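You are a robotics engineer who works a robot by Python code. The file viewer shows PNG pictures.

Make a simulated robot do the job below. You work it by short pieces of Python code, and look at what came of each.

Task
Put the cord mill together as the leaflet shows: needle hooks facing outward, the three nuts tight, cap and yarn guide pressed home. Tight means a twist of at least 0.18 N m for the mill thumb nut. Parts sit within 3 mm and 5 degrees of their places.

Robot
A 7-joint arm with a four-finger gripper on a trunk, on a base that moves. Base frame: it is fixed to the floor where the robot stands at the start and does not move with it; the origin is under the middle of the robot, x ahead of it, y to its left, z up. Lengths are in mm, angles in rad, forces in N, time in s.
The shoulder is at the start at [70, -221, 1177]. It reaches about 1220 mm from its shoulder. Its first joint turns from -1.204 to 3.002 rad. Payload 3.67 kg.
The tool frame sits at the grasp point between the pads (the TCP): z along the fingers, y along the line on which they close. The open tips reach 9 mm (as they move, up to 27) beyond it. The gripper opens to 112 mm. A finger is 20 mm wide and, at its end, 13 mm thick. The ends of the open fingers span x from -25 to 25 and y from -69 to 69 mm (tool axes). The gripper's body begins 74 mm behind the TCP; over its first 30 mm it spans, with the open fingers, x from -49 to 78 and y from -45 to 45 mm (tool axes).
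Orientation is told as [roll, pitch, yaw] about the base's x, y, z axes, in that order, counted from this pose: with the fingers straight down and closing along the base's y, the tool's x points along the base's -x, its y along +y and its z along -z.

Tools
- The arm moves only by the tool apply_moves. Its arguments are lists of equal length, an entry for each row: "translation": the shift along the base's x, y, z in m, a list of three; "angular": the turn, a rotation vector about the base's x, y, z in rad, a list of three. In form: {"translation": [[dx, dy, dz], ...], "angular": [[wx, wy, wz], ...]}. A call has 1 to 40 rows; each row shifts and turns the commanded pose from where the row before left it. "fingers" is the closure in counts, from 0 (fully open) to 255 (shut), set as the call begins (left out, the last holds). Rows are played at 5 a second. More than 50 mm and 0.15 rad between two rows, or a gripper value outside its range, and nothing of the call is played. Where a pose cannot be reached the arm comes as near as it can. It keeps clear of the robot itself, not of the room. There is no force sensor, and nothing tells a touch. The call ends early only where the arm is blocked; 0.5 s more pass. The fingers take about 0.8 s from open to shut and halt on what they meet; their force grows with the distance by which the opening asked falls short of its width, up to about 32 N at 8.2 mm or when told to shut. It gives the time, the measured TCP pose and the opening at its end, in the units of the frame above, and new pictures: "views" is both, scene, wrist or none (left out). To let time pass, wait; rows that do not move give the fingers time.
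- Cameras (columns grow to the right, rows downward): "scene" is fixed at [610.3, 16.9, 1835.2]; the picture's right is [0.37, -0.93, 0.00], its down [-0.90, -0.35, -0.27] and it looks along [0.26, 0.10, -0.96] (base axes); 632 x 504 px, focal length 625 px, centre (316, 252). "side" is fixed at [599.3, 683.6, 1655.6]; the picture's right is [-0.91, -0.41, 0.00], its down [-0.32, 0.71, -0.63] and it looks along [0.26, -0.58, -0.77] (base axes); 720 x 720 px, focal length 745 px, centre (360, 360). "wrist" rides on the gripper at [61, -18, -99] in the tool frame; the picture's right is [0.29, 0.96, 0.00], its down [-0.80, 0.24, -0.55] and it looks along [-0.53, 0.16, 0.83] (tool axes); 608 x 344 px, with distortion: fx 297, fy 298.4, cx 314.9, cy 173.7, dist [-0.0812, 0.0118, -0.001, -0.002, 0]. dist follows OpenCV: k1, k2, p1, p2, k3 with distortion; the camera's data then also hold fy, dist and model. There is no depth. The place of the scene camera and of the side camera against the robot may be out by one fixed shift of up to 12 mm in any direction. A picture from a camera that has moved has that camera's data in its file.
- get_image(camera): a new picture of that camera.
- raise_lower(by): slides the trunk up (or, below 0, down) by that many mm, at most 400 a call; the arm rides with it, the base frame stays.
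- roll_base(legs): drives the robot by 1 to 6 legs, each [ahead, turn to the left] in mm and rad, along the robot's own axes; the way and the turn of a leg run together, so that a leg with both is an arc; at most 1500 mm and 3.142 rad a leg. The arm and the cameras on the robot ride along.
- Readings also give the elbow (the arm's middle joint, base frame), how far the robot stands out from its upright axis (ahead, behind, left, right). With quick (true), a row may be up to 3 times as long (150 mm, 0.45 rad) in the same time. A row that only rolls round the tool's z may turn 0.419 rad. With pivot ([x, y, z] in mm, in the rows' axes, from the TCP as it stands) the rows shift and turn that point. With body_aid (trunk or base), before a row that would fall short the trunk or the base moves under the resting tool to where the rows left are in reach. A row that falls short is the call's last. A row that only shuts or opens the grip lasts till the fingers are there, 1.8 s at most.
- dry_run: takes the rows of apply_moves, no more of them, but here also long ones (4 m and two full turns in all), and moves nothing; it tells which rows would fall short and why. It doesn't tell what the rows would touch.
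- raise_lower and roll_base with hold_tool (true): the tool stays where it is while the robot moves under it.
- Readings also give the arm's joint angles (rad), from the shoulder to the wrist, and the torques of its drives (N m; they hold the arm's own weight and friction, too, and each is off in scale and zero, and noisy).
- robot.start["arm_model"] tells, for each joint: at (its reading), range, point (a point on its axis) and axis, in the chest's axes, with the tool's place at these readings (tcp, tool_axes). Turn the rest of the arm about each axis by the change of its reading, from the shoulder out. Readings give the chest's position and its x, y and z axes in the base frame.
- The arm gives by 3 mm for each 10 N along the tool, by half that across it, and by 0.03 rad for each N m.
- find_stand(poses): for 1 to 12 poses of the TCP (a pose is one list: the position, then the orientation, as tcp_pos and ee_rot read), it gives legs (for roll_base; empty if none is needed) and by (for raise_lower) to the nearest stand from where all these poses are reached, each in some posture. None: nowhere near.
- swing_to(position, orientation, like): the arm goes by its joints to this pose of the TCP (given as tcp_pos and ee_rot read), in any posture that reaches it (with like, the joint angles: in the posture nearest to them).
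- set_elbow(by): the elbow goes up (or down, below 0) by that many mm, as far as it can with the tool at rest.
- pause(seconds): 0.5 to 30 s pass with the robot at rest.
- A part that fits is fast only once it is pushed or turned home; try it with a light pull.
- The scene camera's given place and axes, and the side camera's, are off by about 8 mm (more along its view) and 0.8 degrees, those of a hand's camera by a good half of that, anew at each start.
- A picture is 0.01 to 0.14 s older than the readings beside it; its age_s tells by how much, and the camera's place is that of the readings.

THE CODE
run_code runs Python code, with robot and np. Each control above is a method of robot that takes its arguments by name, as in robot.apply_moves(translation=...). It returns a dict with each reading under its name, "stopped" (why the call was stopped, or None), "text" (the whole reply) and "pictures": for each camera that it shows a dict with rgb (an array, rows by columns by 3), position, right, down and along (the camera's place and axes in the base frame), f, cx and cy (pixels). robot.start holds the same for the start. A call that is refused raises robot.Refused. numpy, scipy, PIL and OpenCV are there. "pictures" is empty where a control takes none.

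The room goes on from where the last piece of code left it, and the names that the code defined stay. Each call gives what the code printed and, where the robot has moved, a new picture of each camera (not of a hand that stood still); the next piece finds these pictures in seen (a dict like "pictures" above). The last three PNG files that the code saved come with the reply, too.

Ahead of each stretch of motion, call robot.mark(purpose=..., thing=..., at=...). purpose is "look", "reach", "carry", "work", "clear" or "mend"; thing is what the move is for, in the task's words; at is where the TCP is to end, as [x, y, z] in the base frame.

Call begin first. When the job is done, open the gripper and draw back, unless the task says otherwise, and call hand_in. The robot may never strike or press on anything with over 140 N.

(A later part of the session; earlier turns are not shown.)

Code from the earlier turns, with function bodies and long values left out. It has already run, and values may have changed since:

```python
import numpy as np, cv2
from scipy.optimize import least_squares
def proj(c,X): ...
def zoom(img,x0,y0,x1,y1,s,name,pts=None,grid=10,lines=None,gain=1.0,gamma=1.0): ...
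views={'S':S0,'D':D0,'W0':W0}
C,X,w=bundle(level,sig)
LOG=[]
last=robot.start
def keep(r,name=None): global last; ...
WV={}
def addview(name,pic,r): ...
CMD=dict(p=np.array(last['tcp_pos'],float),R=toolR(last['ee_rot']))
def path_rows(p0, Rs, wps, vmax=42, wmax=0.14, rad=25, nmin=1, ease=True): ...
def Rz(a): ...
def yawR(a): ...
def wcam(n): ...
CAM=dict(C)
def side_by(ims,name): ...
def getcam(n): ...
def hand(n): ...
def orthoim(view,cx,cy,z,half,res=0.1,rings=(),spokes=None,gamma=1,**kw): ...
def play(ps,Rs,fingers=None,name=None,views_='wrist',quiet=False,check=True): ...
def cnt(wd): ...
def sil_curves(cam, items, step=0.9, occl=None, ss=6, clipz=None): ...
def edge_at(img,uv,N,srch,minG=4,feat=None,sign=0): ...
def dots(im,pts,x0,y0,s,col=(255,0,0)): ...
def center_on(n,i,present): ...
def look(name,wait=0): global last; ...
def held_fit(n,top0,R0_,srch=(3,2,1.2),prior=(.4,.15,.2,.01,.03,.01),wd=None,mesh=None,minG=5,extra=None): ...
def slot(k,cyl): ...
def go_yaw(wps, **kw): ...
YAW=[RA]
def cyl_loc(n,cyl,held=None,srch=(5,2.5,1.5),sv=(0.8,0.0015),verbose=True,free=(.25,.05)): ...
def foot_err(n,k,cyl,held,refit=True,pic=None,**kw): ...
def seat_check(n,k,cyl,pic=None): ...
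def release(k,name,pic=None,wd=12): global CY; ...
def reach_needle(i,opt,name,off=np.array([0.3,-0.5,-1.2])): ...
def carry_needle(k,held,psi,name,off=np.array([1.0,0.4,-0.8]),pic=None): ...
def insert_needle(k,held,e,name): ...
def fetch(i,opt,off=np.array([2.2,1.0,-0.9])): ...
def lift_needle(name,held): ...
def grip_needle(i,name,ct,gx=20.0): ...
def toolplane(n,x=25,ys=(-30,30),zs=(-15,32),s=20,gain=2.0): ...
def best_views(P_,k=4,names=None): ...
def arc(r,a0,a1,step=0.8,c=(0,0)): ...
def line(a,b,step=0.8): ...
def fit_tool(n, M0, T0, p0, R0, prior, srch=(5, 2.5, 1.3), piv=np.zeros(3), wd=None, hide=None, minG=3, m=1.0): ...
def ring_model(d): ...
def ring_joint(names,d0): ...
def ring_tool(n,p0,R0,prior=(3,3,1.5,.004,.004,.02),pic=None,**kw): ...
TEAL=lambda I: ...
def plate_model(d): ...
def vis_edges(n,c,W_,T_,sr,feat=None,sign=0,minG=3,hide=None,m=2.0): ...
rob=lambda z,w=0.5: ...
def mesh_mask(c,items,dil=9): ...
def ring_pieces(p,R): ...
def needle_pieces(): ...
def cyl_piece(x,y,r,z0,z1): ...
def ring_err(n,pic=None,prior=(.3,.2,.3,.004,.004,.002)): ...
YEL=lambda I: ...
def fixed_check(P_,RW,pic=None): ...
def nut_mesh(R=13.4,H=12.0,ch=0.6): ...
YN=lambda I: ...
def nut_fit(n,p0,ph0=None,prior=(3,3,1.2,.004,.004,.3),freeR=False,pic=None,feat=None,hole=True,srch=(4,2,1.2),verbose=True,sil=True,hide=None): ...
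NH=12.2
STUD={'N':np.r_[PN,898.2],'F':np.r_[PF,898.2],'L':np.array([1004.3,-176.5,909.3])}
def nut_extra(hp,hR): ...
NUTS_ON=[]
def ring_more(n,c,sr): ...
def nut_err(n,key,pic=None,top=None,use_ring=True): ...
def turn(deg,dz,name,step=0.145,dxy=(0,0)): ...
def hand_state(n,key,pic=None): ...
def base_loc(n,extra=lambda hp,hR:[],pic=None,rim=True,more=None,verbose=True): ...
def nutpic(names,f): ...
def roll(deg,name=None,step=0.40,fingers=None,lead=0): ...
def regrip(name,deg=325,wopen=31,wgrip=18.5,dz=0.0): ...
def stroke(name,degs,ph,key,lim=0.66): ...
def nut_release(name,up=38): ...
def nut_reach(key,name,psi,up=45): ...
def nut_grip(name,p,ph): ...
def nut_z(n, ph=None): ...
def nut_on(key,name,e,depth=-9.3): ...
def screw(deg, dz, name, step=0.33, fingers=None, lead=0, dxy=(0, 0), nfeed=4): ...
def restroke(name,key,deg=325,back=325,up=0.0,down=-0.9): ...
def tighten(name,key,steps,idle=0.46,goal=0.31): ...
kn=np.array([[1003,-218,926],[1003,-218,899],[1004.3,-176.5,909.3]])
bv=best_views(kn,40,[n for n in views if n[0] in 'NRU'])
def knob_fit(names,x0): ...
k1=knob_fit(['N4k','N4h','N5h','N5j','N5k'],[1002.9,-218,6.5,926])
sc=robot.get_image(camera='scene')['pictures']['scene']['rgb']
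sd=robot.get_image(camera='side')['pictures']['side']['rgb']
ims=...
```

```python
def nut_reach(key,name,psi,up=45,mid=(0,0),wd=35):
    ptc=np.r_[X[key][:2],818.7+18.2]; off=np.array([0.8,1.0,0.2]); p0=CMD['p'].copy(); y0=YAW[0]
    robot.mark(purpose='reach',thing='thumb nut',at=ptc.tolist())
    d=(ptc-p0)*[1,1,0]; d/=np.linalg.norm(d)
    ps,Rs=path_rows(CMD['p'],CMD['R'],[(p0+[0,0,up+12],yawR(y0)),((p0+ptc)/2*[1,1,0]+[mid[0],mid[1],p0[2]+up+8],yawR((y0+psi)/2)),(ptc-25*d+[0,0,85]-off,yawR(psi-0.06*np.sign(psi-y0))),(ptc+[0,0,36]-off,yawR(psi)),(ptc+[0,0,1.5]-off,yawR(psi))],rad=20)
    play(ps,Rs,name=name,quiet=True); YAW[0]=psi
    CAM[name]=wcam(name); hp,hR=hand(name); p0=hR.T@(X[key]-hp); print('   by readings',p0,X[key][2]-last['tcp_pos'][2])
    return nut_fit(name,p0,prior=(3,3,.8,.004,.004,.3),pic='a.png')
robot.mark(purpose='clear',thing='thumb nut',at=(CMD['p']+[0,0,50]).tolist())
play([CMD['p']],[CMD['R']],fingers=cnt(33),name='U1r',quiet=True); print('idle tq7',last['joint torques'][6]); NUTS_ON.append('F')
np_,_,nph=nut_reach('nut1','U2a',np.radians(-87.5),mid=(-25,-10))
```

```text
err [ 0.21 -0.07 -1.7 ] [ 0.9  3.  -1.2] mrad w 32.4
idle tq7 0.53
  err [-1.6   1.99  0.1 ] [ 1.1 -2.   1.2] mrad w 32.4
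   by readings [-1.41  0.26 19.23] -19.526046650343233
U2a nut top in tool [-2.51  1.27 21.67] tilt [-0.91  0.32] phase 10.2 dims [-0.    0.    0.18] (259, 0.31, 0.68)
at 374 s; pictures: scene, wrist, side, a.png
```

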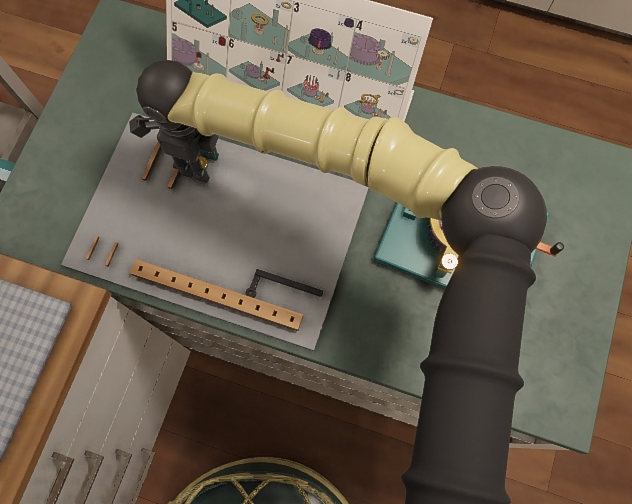

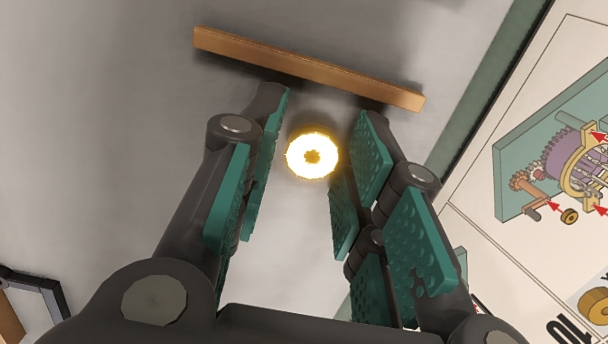

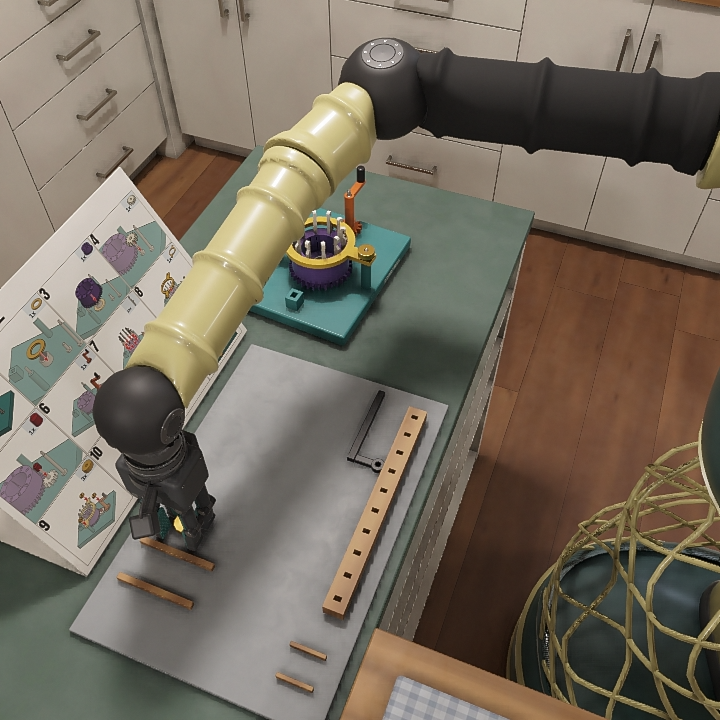

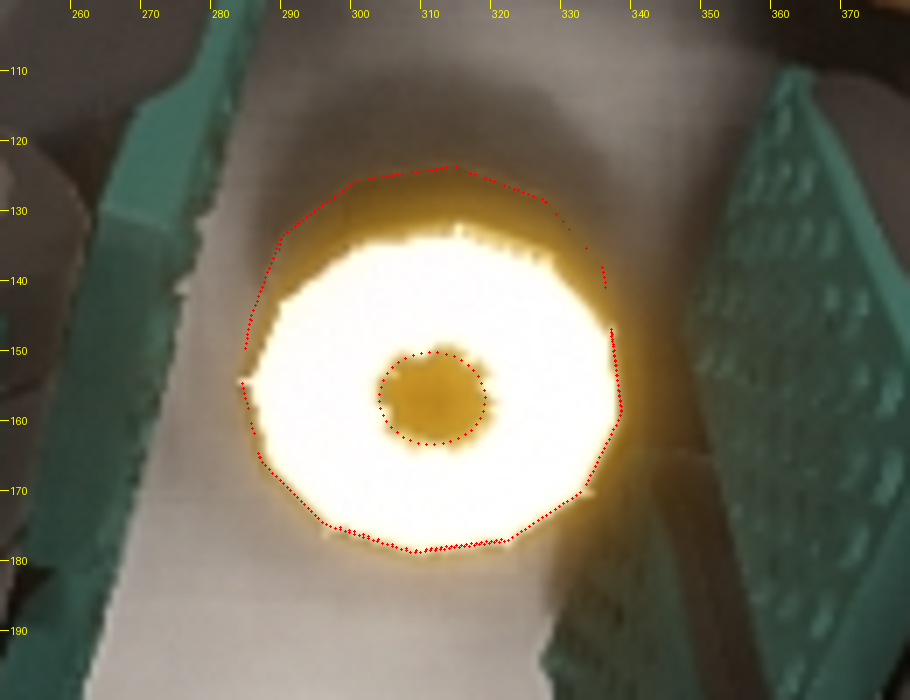

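```python
np_,_,nph=nut_grip('U2g',np.array([-1.35,0.95,19.4]),nph); print(nut_z('U2g'))
nut_top=np.array([0,0.05,17.1]); psi=np.radians(18)
ph=STUD['L']+[0,0,4.5+NH+nut_top[2]]; off=np.array([1.3,0.8,-0.5])
robot.mark(purpose='carry',thing='thumb nut',at=(ph-[0,0,11]).tolist())
go_yaw([(np.r_[CMD['p'][:2]+[0,-12],925],YAW[0]+0.08),(np.array([990,120,972.]),np.radians(-35)),(ph+[0,30,30],psi-0.05),(ph+[0,0,24]-off,psi),(ph-off,psi)],name='U2h',rad=16,quiet=True)
e=nut_err('U2h','L','a.png'); print(nut_z('U2h'),last["joints allow a turn about the tool's z of"],last['joint angles'])
```

```text
err [ 0.09  1.04 -1.4 ] [-1.  -0.   1.2] mrad w 32.4
  err [ 0.39  0.94 -1.9 ] [-1.  -0.   1.2] mrad w 22.3
U2g nut top in tool [-0.2   0.14 16.75] tilt [-0.77 -0.2 ] phase 8.2 dims [-0.   -0.    0.11] (164, 0.21, 0.76)
(array([-0.01,  0.07, 16.44]), np.float64(0.1423855310591598))
  err [ 1.3  4.3 -1.4] [ 1.   0.3 -4.2] mrad w 22.3
U2h dcam [-0.27  1.97 -0.83] [-2.56 -0.36  1.19] [(99, 0.12, 1.0), (89, 0.12, 0.97)]
   nut bottom - stud top [0.35 2.77 4.19] tilt [-0.  0.] hand-cmd [ 1.67  3.52 -0.81] tq [27.03, -8.79, 19.15, -2.46, 0.13, -0.04, 0.47]
(array([ 0.01, -0.01, 15.48]), np.float64(0.1487235260293357)) [5.411, -0.524] [1.752, 1.335, 1.333, 1.962, 1.585, 1.496, -2.473]
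at 380 s; pictures: scene, wrist, side, b.png, a.png
```

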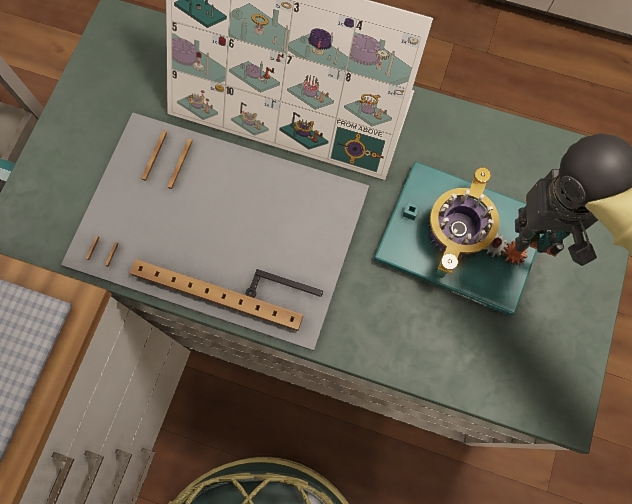

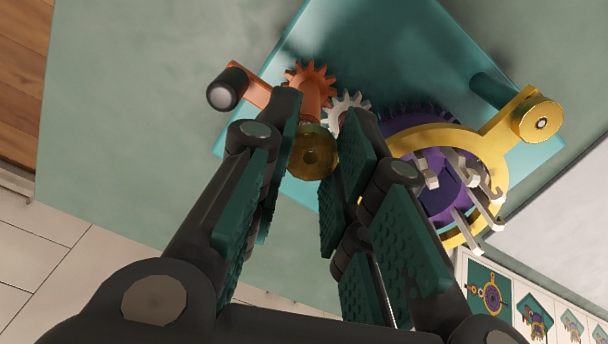

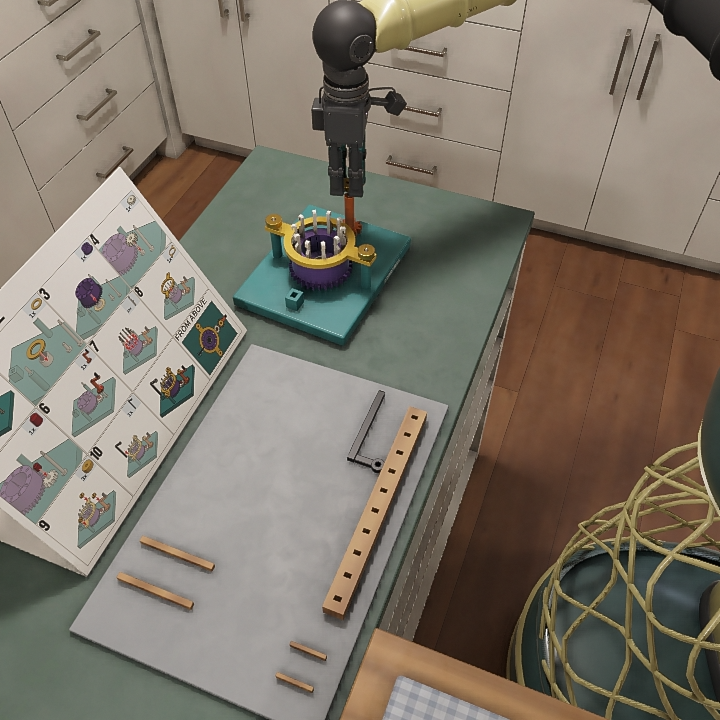

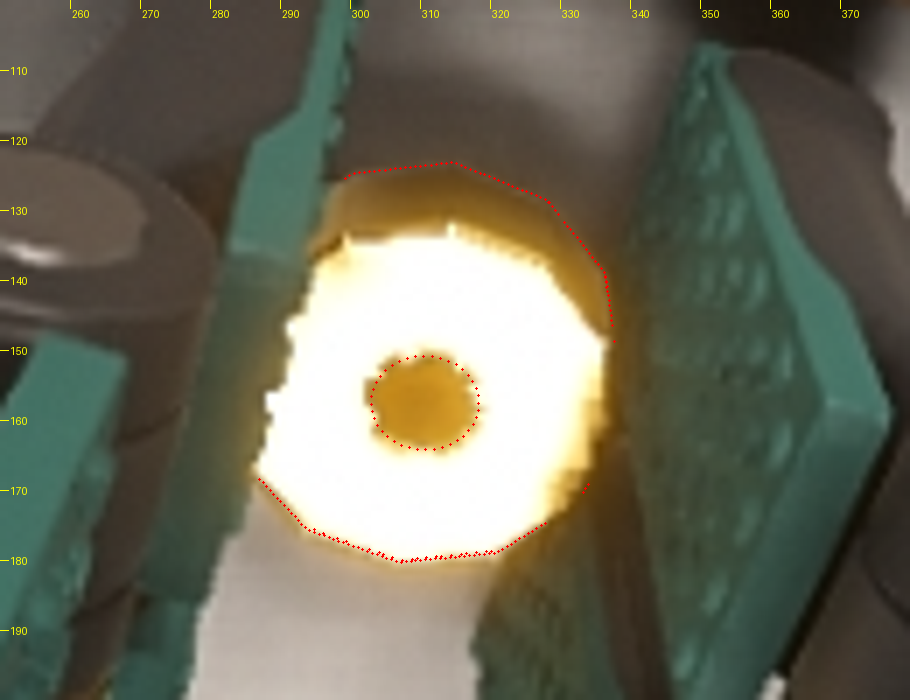

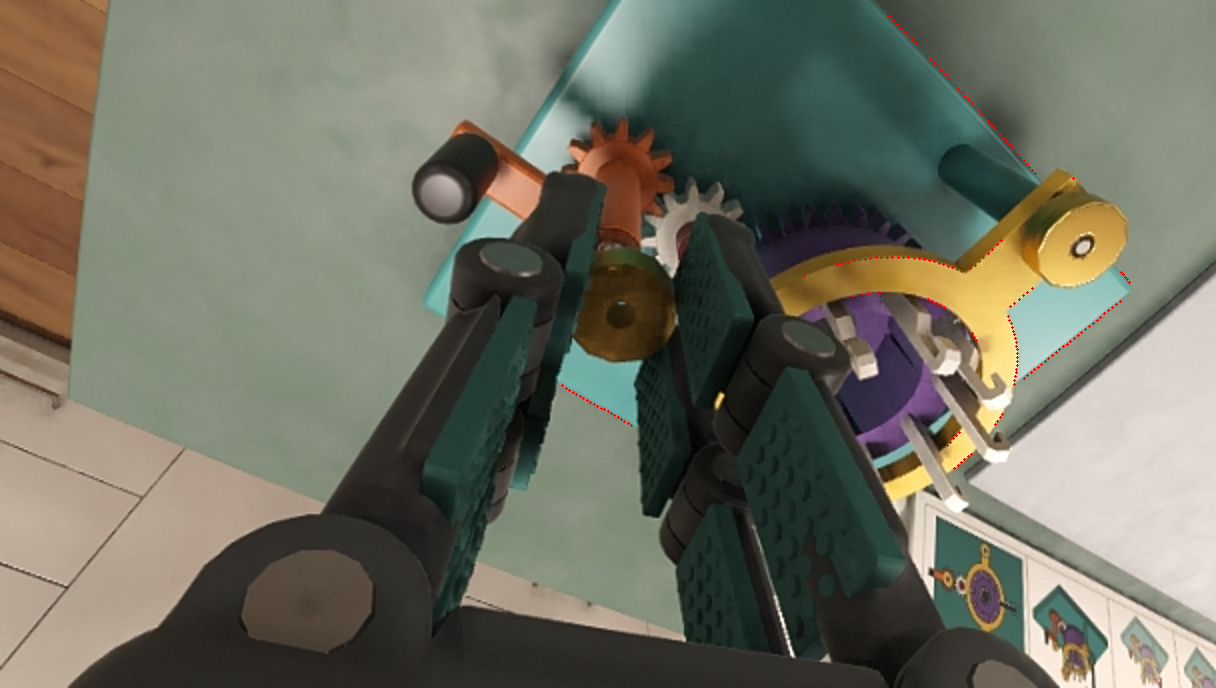

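```python
nut_top=np.array([0,0.0,15.8]); e=e+[0,0,1.3]
play([CMD['p']-np.r_[e[:2]*0.7,e[2]-2.2]],[CMD['R']],name='U2h0',quiet=True); e=nut_err('U2h0','L')
def crank_pic(n,f):
    c=CAM[n]; im=zoom(views[n]['rgb'],195,50,365,190,7,None,grid=10); L_=STUD['L']
    for z in(899.3,880,860,840): dots(im,proj(c,np.r_[L_[:2],z]+arc(8,0,6.28,.8)),195,50,7,(0,255,0))
    dots(im,proj(c,np.array([1002.8,-218.5,923])+arc(7,0,6.28,.8)),195,50,7); im.save(f)
crank_pic('U2h0','a.png')
```

```text
err [ 0.85  2.64 -1.21] [ 1.   0.3 -4.2] mrad w 22.3
U2h0 dcam [-0.53  0.96  0.54] [-4.51  1.39  2.04] [(100, 0.19, 0.99), (88, 0.19, 0.97)]
   nut bottom - stud top [-0.39 -0.9   2.6 ] tilt [ 0.02 -0.03] hand-cmd [ 1.17  1.82 -0.41] tq [27.45, -8.09, 20.18, -1.92, 0.12, -0.31, 0.46]
at 381 s; pictures: scene, wrist, side, a.png
```

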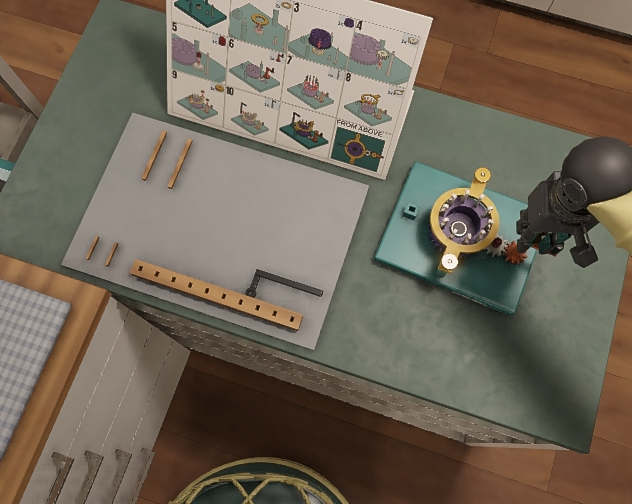

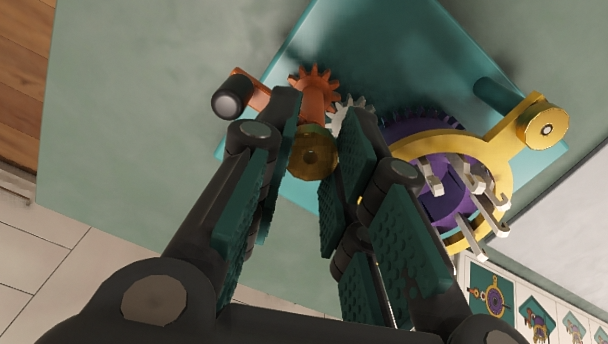

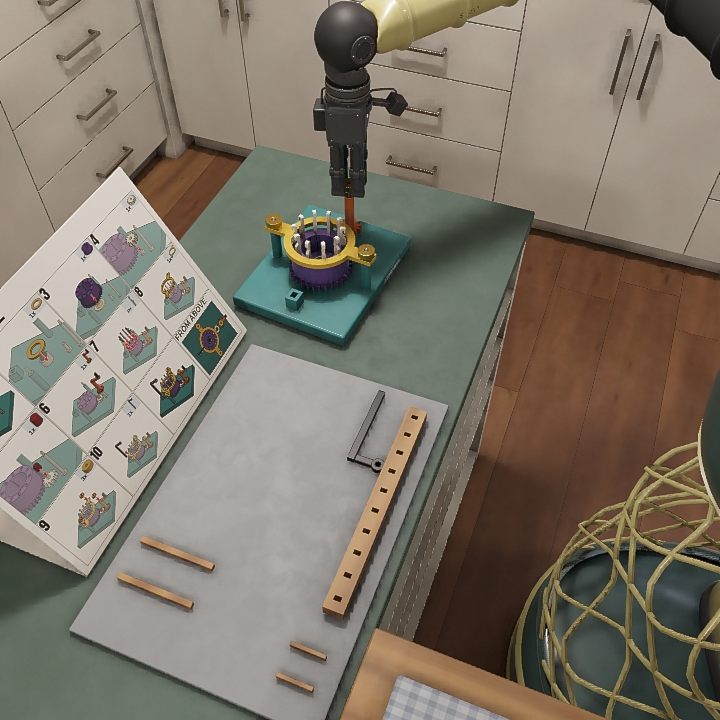

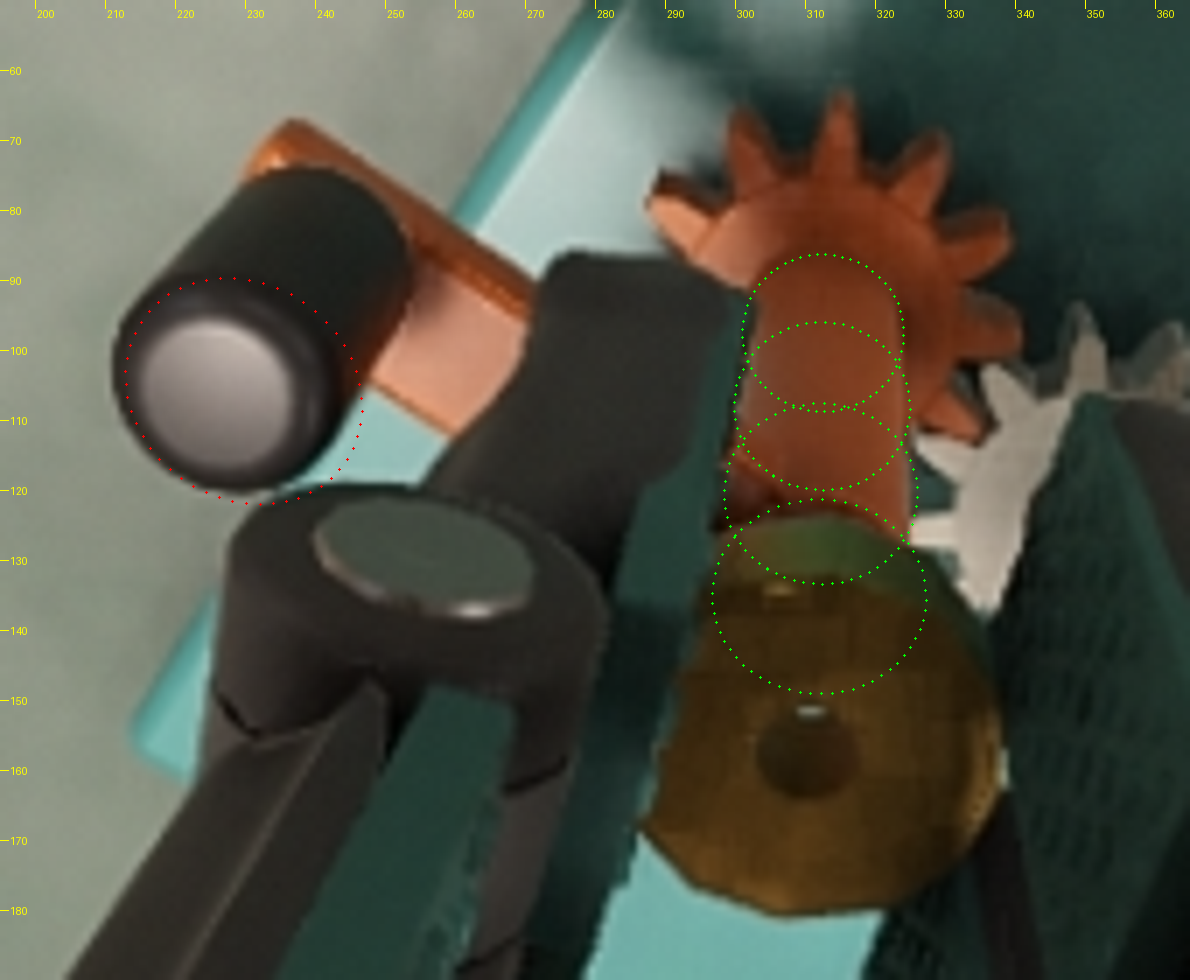

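```python
ok,e=nut_on('L','U2',np.array([-0.4,-0.55,2.6]),depth=-6.5); print(ok); crank_pic('U2j' if 'U2j' in views else 'U2i','a.png')
```

```text
err [ 0.11  1.31 -0.71] [ 3.5 -1.  -4.2] mrad w 22.3
U2i dcam [0.46 1.45 0.21] [-2.9   0.84  2.23] [(98, 0.11, 0.96), (91, 0.11, 0.97)]
   nut bottom - stud top [-0.09 -1.34 -3.55] tilt [-0.04 -0.1 ] hand-cmd [ 1.19  1.02 -0.76] tq [25.84, -6.68, 19.4, -2.22, 0.08, 0.17, 0.39]
(array([ 0.01, -0.04, 15.49]), np.float64(0.14898489814906263))
  err [0.26 2.14 0.34] [ 1.   0.3 -2.2] mrad w 22.3
U2j dcam [ 0.2   1.18 -0.95] [-3.51  0.28  1.67] [(96, 0.1, 0.99), (87, 0.12, 0.98)]
   nut bottom - stud top [-0.12 -0.53 -6.22] tilt [0.03 0.08] hand-cmd [1.16 1.25 0.82] tq [25.29, -6.75, 18.11, -3.41, -0.26, -0.24, 0.51]
(array([ 0.01,  0.01, 15.26]), np.float64(0.13653730679228754))
True
at 383 s; pictures: scene, wrist, side, b.png, a.png
```

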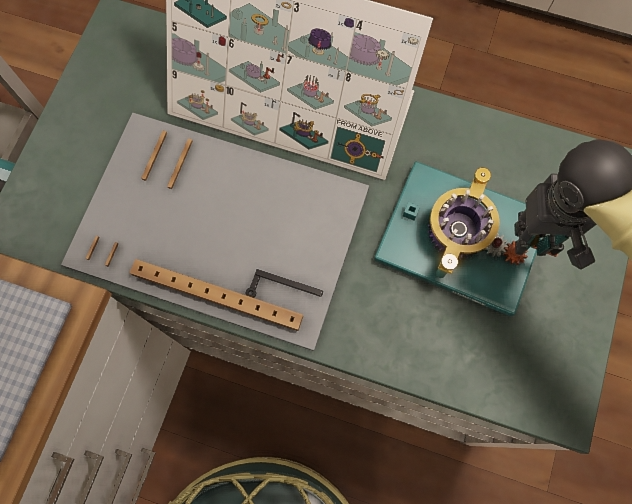

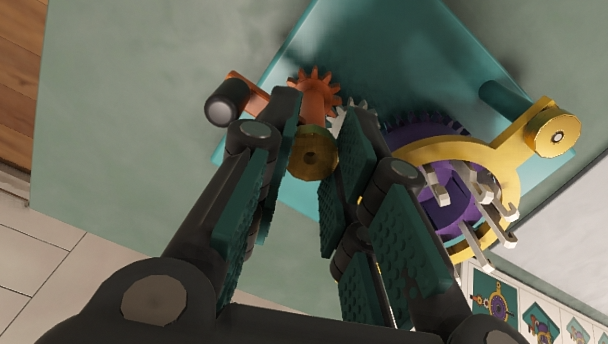

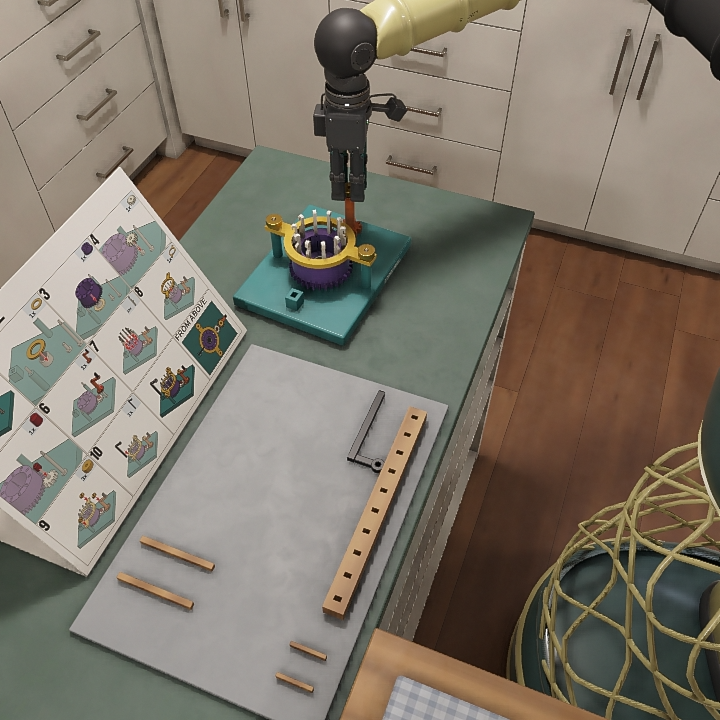

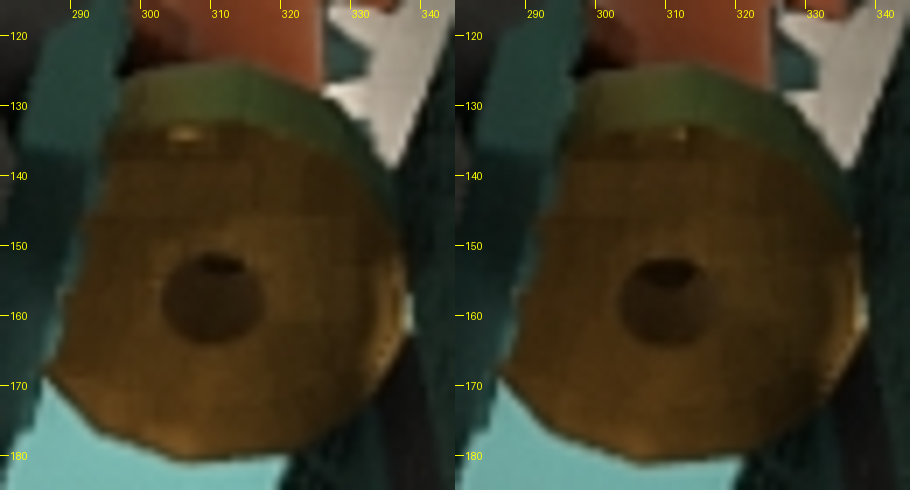

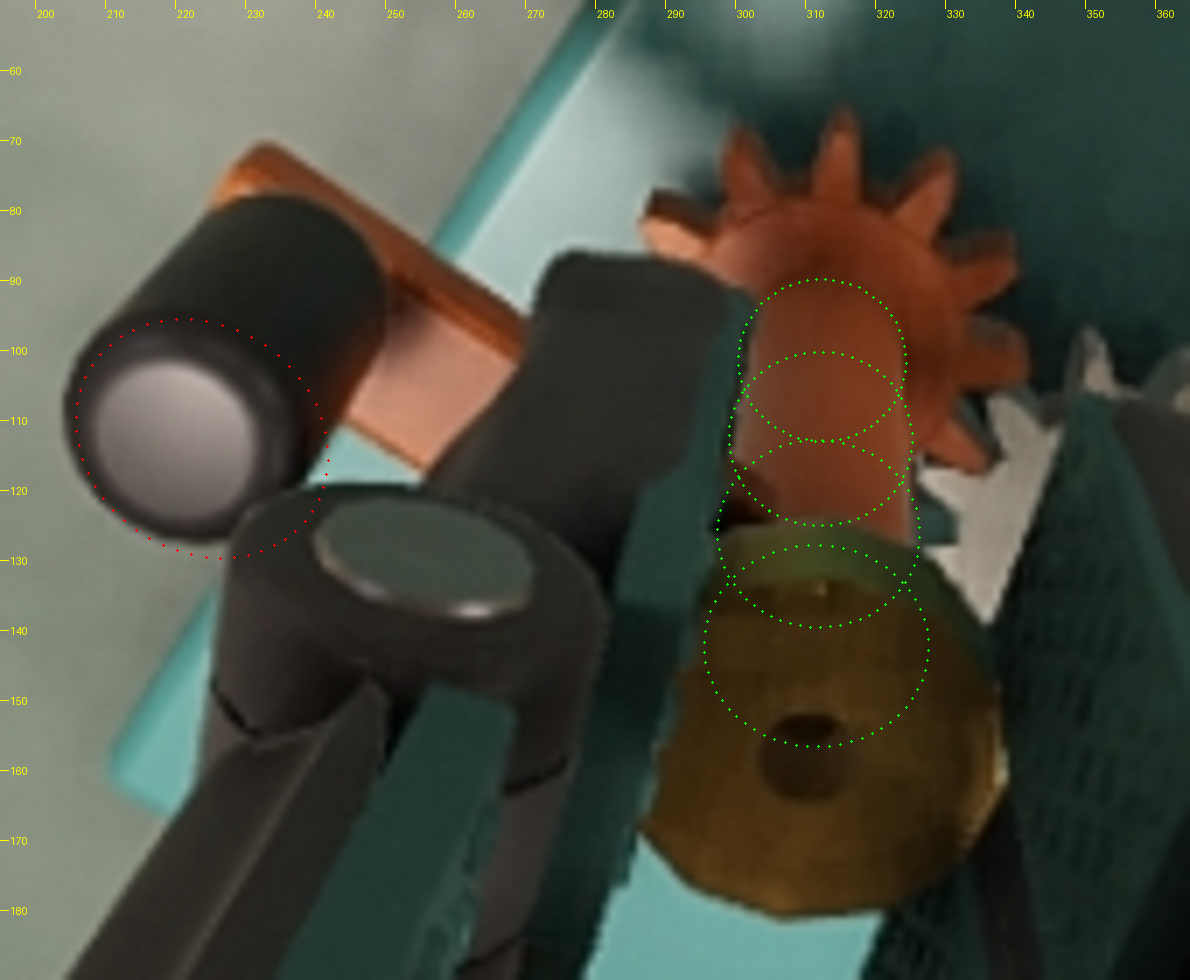

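```python
robot.mark(purpose='work',thing='thumb nut',at=(CMD['p']-[0,0,2]).tolist())
def knob_seen(f=None):
    sc=robot.get_image(camera='side')['pictures']['side']['rgb']; s2=robot.get_image(camera='scene')['pictures']['scene']['rgb']
    if f: side_by([zoom(sc,310,150,400,260,7,None,grid=1000),zoom(s2,480,200,590,290,7,None,grid=1000)],f)
screw(-110,-0.3,'U2t0',step=0.16,nfeed=3); e=hand_state('U2t0','L','a.png'); print(nut_z('U2t0')); knob_seen('b.png')
```

```text
screw to -92.0 err [0.3 2.1 0.3] [ 1.  -1.  -1.3] w 22.3 tq7 0.37 q7 -0.56
U2t0 dcam [ 0.17 -0.66 -0.65] [ 1.82 -2.54  2.26] [(99, 0.1, 0.86), (68, 0.19, 0.93)]
   nut bottom - stud top [-0.28  0.36 -6.52] tilt [-0.22  0.09] hand-cmd [0.88 2.14 0.83] tq [25.31, -10.86, 17.7, -0.58, 0.7, -0.15, 0.37]
   yaw -92.0 lag mrad 2.7 left [3.491, -2.443] w 22.3
(array([-0.  ,  0.  , 15.15]), np.float64(0.13970074393343274))
at 386 s; pictures: scene, wrist, side, a.png, b.png
```

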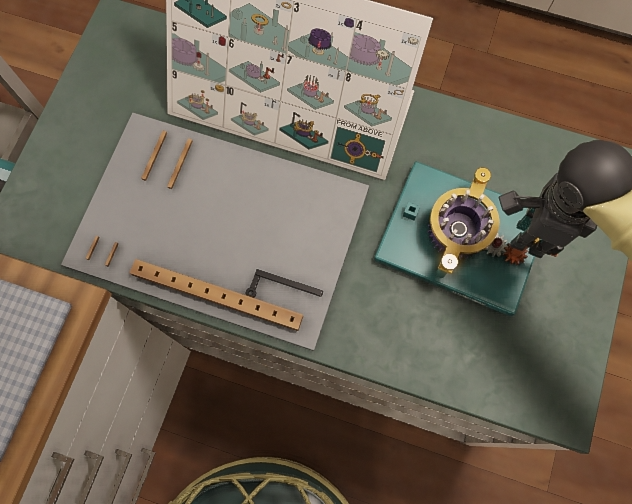

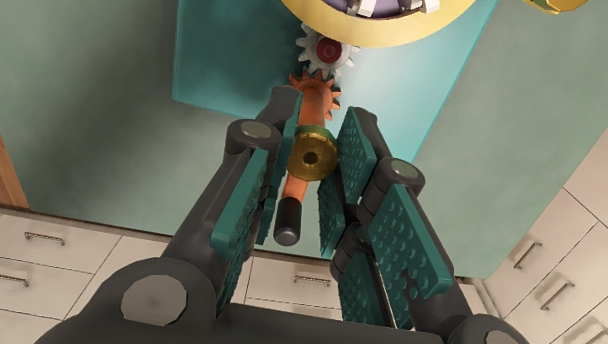

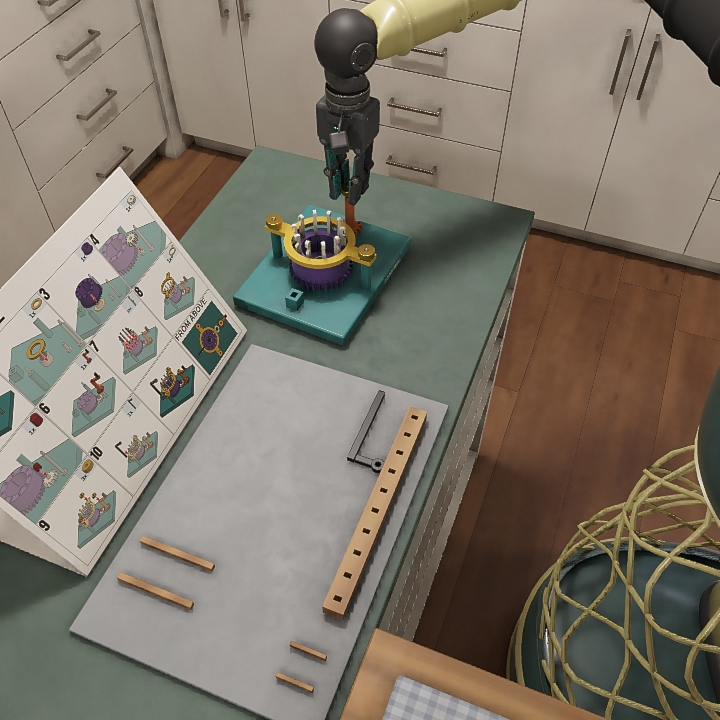

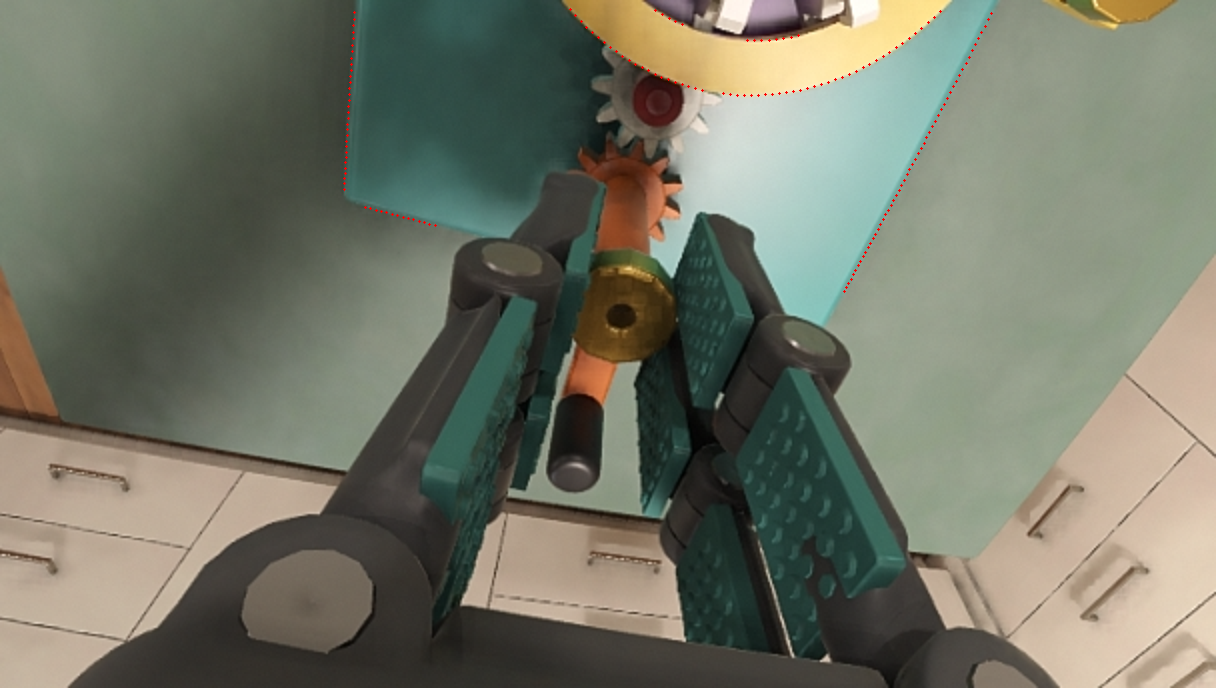

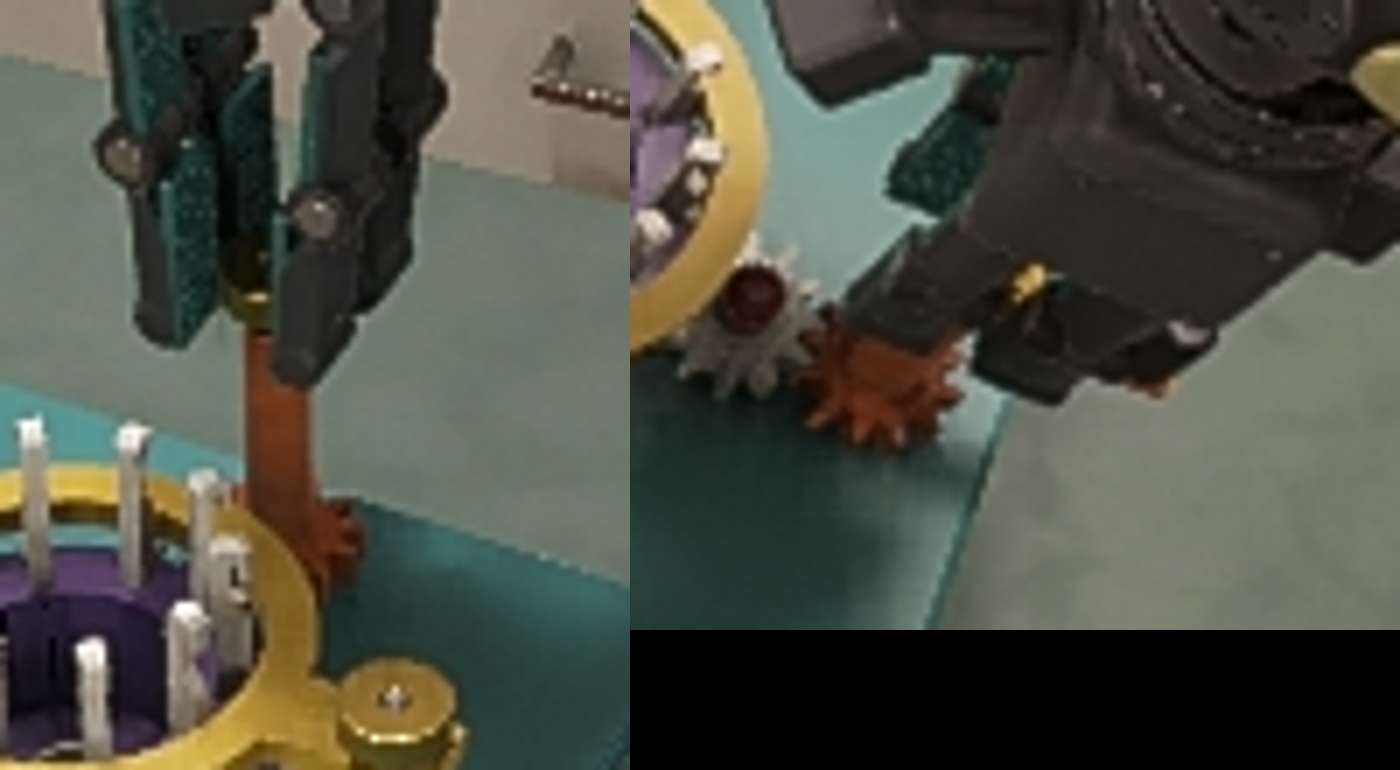

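```python
screw(-195,0,'U2t1',step=0.3); e=hand_state('U2t1','L'); print(nut_z('U2t1'))
def knob_pic(n,f):
    c=CAM[n]; im=zoom(views[n]['rgb'],0,0,608,344,2,None,grid=1000); dots(im,proj(c,np.array([1002.8,-219.2,923])+arc(7,0,6.28,.5)),0,0,2); im.save(f)
knob_pic('U2t1','a.png'); nutpic(['U2j','U2t0','U2t1'],'b.png')
```

```text
screw to -287.0 err [-0.8  1.3  0.2] [ 1.  -0.3  0.9] w 22.3 tq7 0.55 q7 2.84
U2t1 dcam [ 1.47 -0.13 -0.42] [-0.56 -2.51  0.6 ] [(83, 0.1, 0.98), (17, 0.09, 1.0)]
   nut bottom - stud top [-0.03 -0.86 -6.95] tilt [ 0.06 -0.13] hand-cmd [1.27 0.82 0.39] tq [25.21, -9.35, 18.34, -2.94, 0.35, 0.69, 0.55]
   yaw -287.0 lag mrad 3.7 left [0.175, -5.76] w 22.3
(array([ 0.02,  0.06, 15.38]), np.float64(0.15954037241252172))
at 389 s; pictures: scene, wrist, side, a.png, b.png
```

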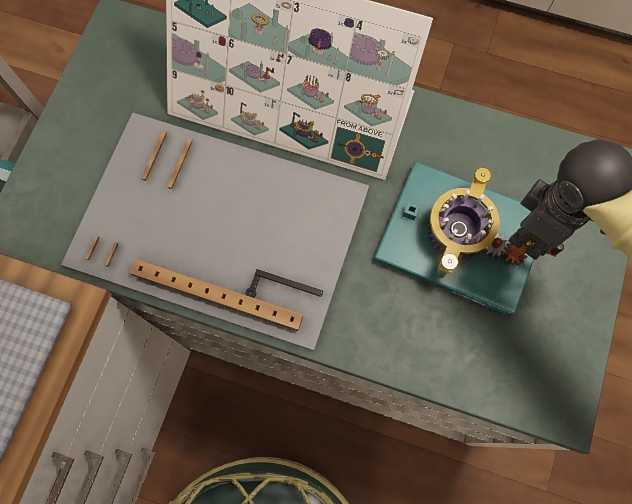

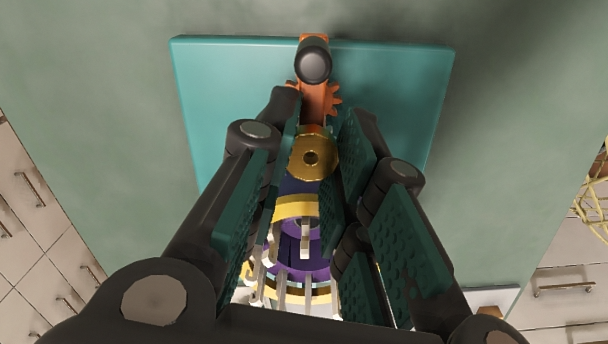

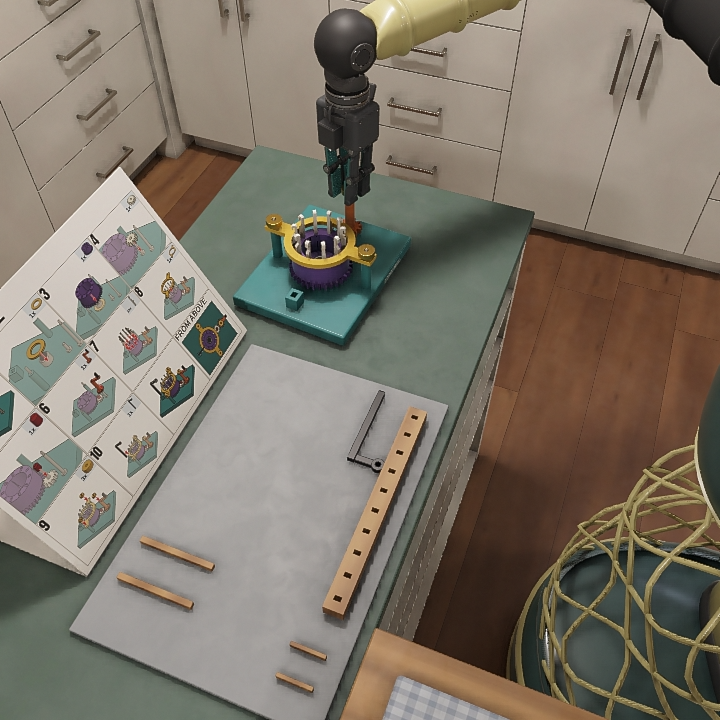

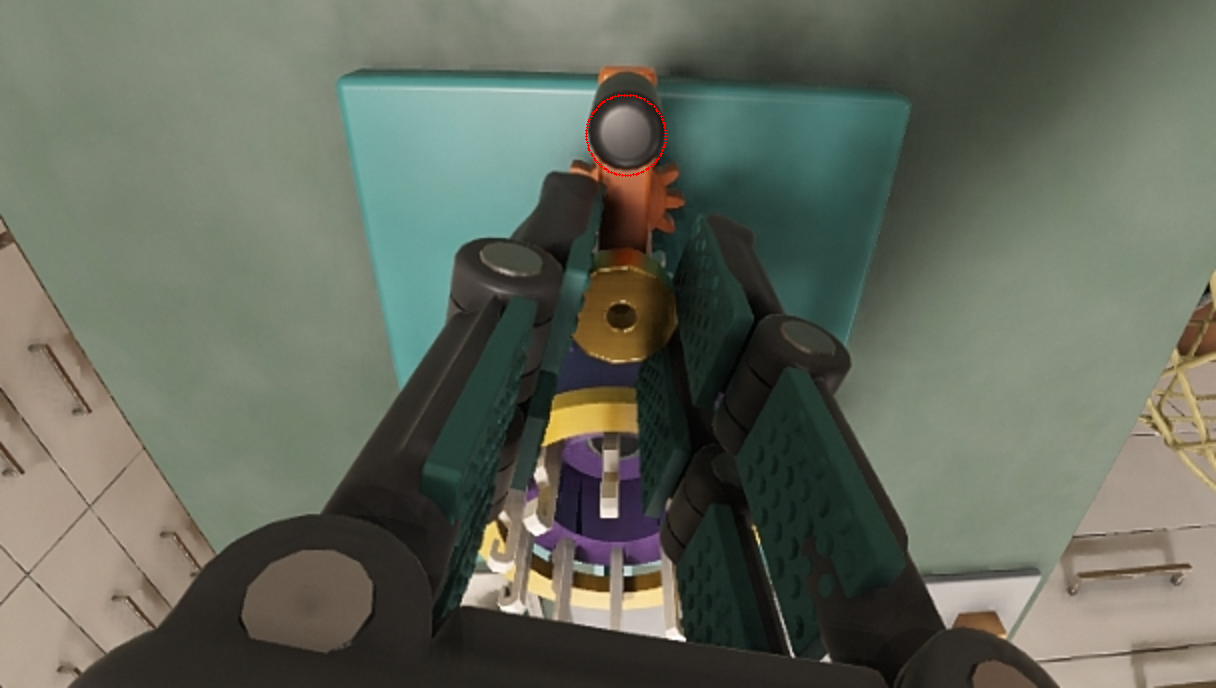

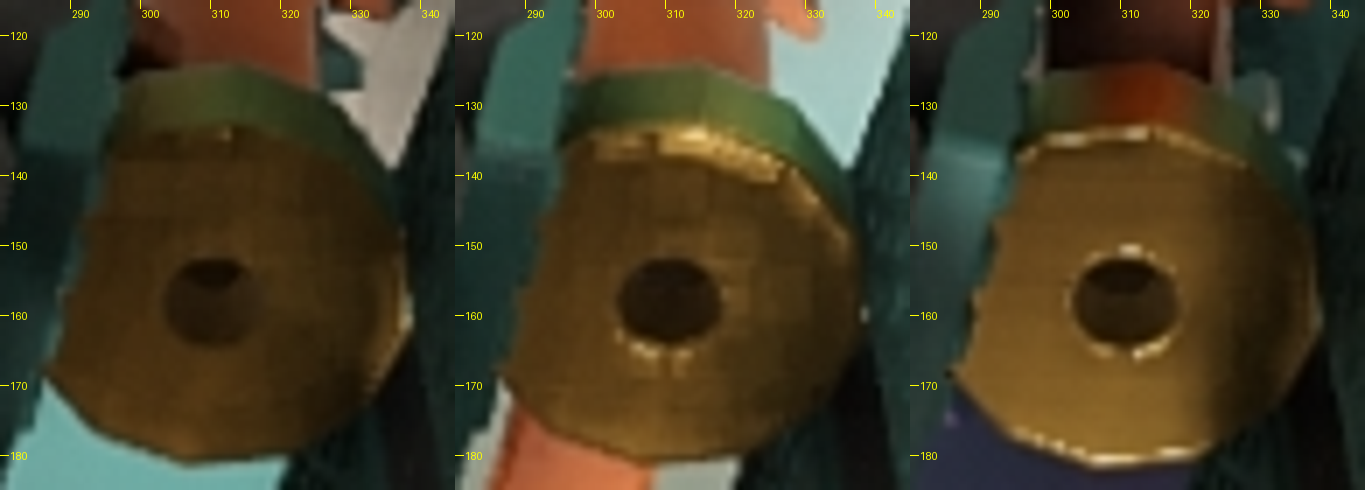

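```python
def rows_call(tr,an,name,fingers=None):
    trm=[[float(v)/1000 for v in t] for t in tr]; anm=[[0,0,float(a)] for a in an]
    t=robot.dry_run(translation=trm,angular=anm)['text']
    if not t.startswith('every row is in reach'): raise RuntimeError(t)
    kw={} if fingers is None else {'fingers':int(fingers)}
    r=robot.apply_moves(translation=trm,angular=anm,views='wrist',**kw); a=float(np.sum(an)); CMD['R']=Rz(a)@CMD['R']; CMD['p']=CMD['p']+np.sum(tr,axis=0); YAW[0]+=a; keep(r,name); LOG[-1][1]['cmd']=(CMD['p'].copy(),CMD['R'].copy())
    addview(name,r['pictures']['wrist'],r); WV[name]['cmd']=(CMD['p'].copy(),CMD['R'].copy())
    if r['stopped'] or any('out of reach' in k for k in r): print(r['text']); raise RuntimeError('stopped')
    print('  to',round(np.degrees(YAW[0]),1),'err',(np.array(r['tcp_pos'])-CMD['p']).round(1),'w',r['grip_width'],'tq7',r['joint torques'][6]); return r
def hop_back(name,net,deg=305,up=29):
    a=np.radians(deg); u=[(0,0),(0,0),(.25,.03),(.45,.1),(.3,.14)]; d=[(.3,.14),(.4,.07),(.22,0),(.08,0)]; rest=a-sum(x[1] for x in u+d); n=int(np.ceil(rest/0.41))
    tr=[[0,0,f*up] for f,_ in u]+[[0,0,0]]*n+[[0,0,-f*(up-net)] for f,_ in d]; an=[x[1] for x in u]+[rest/n]*n+[x[1] for x in d]
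    rows_call(tr,an,name,cnt(31)); e=nut_err(name,'L')
    hp,hR=hand(name); p,_,ph=nut_fit(name,np.array([0,0,17.5]),None,prior=(2,2,.8,.004,.004,.3),pic='b.png'); knob_pic(name,'a.png'); return e,p
e,p=hop_back('U2s1b',3.3)
```

```text
to 18.0 err [-1.2  1.9 -1.3] w 30.6 tq7 0.54
U2s1b dcam [-0.52  0.38 -0.38] [-3.24  0.13  2.33] [(108, 0.11, 0.94), (78, 0.2, 0.96)]
   nut bottom - stud top [-1.07 -0.92 -4.4 ] tilt [-0.08  0.19] hand-cmd [ 0.15  0.91 -0.35] tq [26.9, -9.42, 20.0, -2.07, 0.03, -0.22, 0.54]
U2s1b nut top in tool [-0.95  0.05 18.06] tilt [-1.13 -2.56] phase 3.2 dims [-0.   0.  -0.1] (276, 0.15, 0.9)
at 394 s; pictures: scene, wrist, side, b.png, a.png
```

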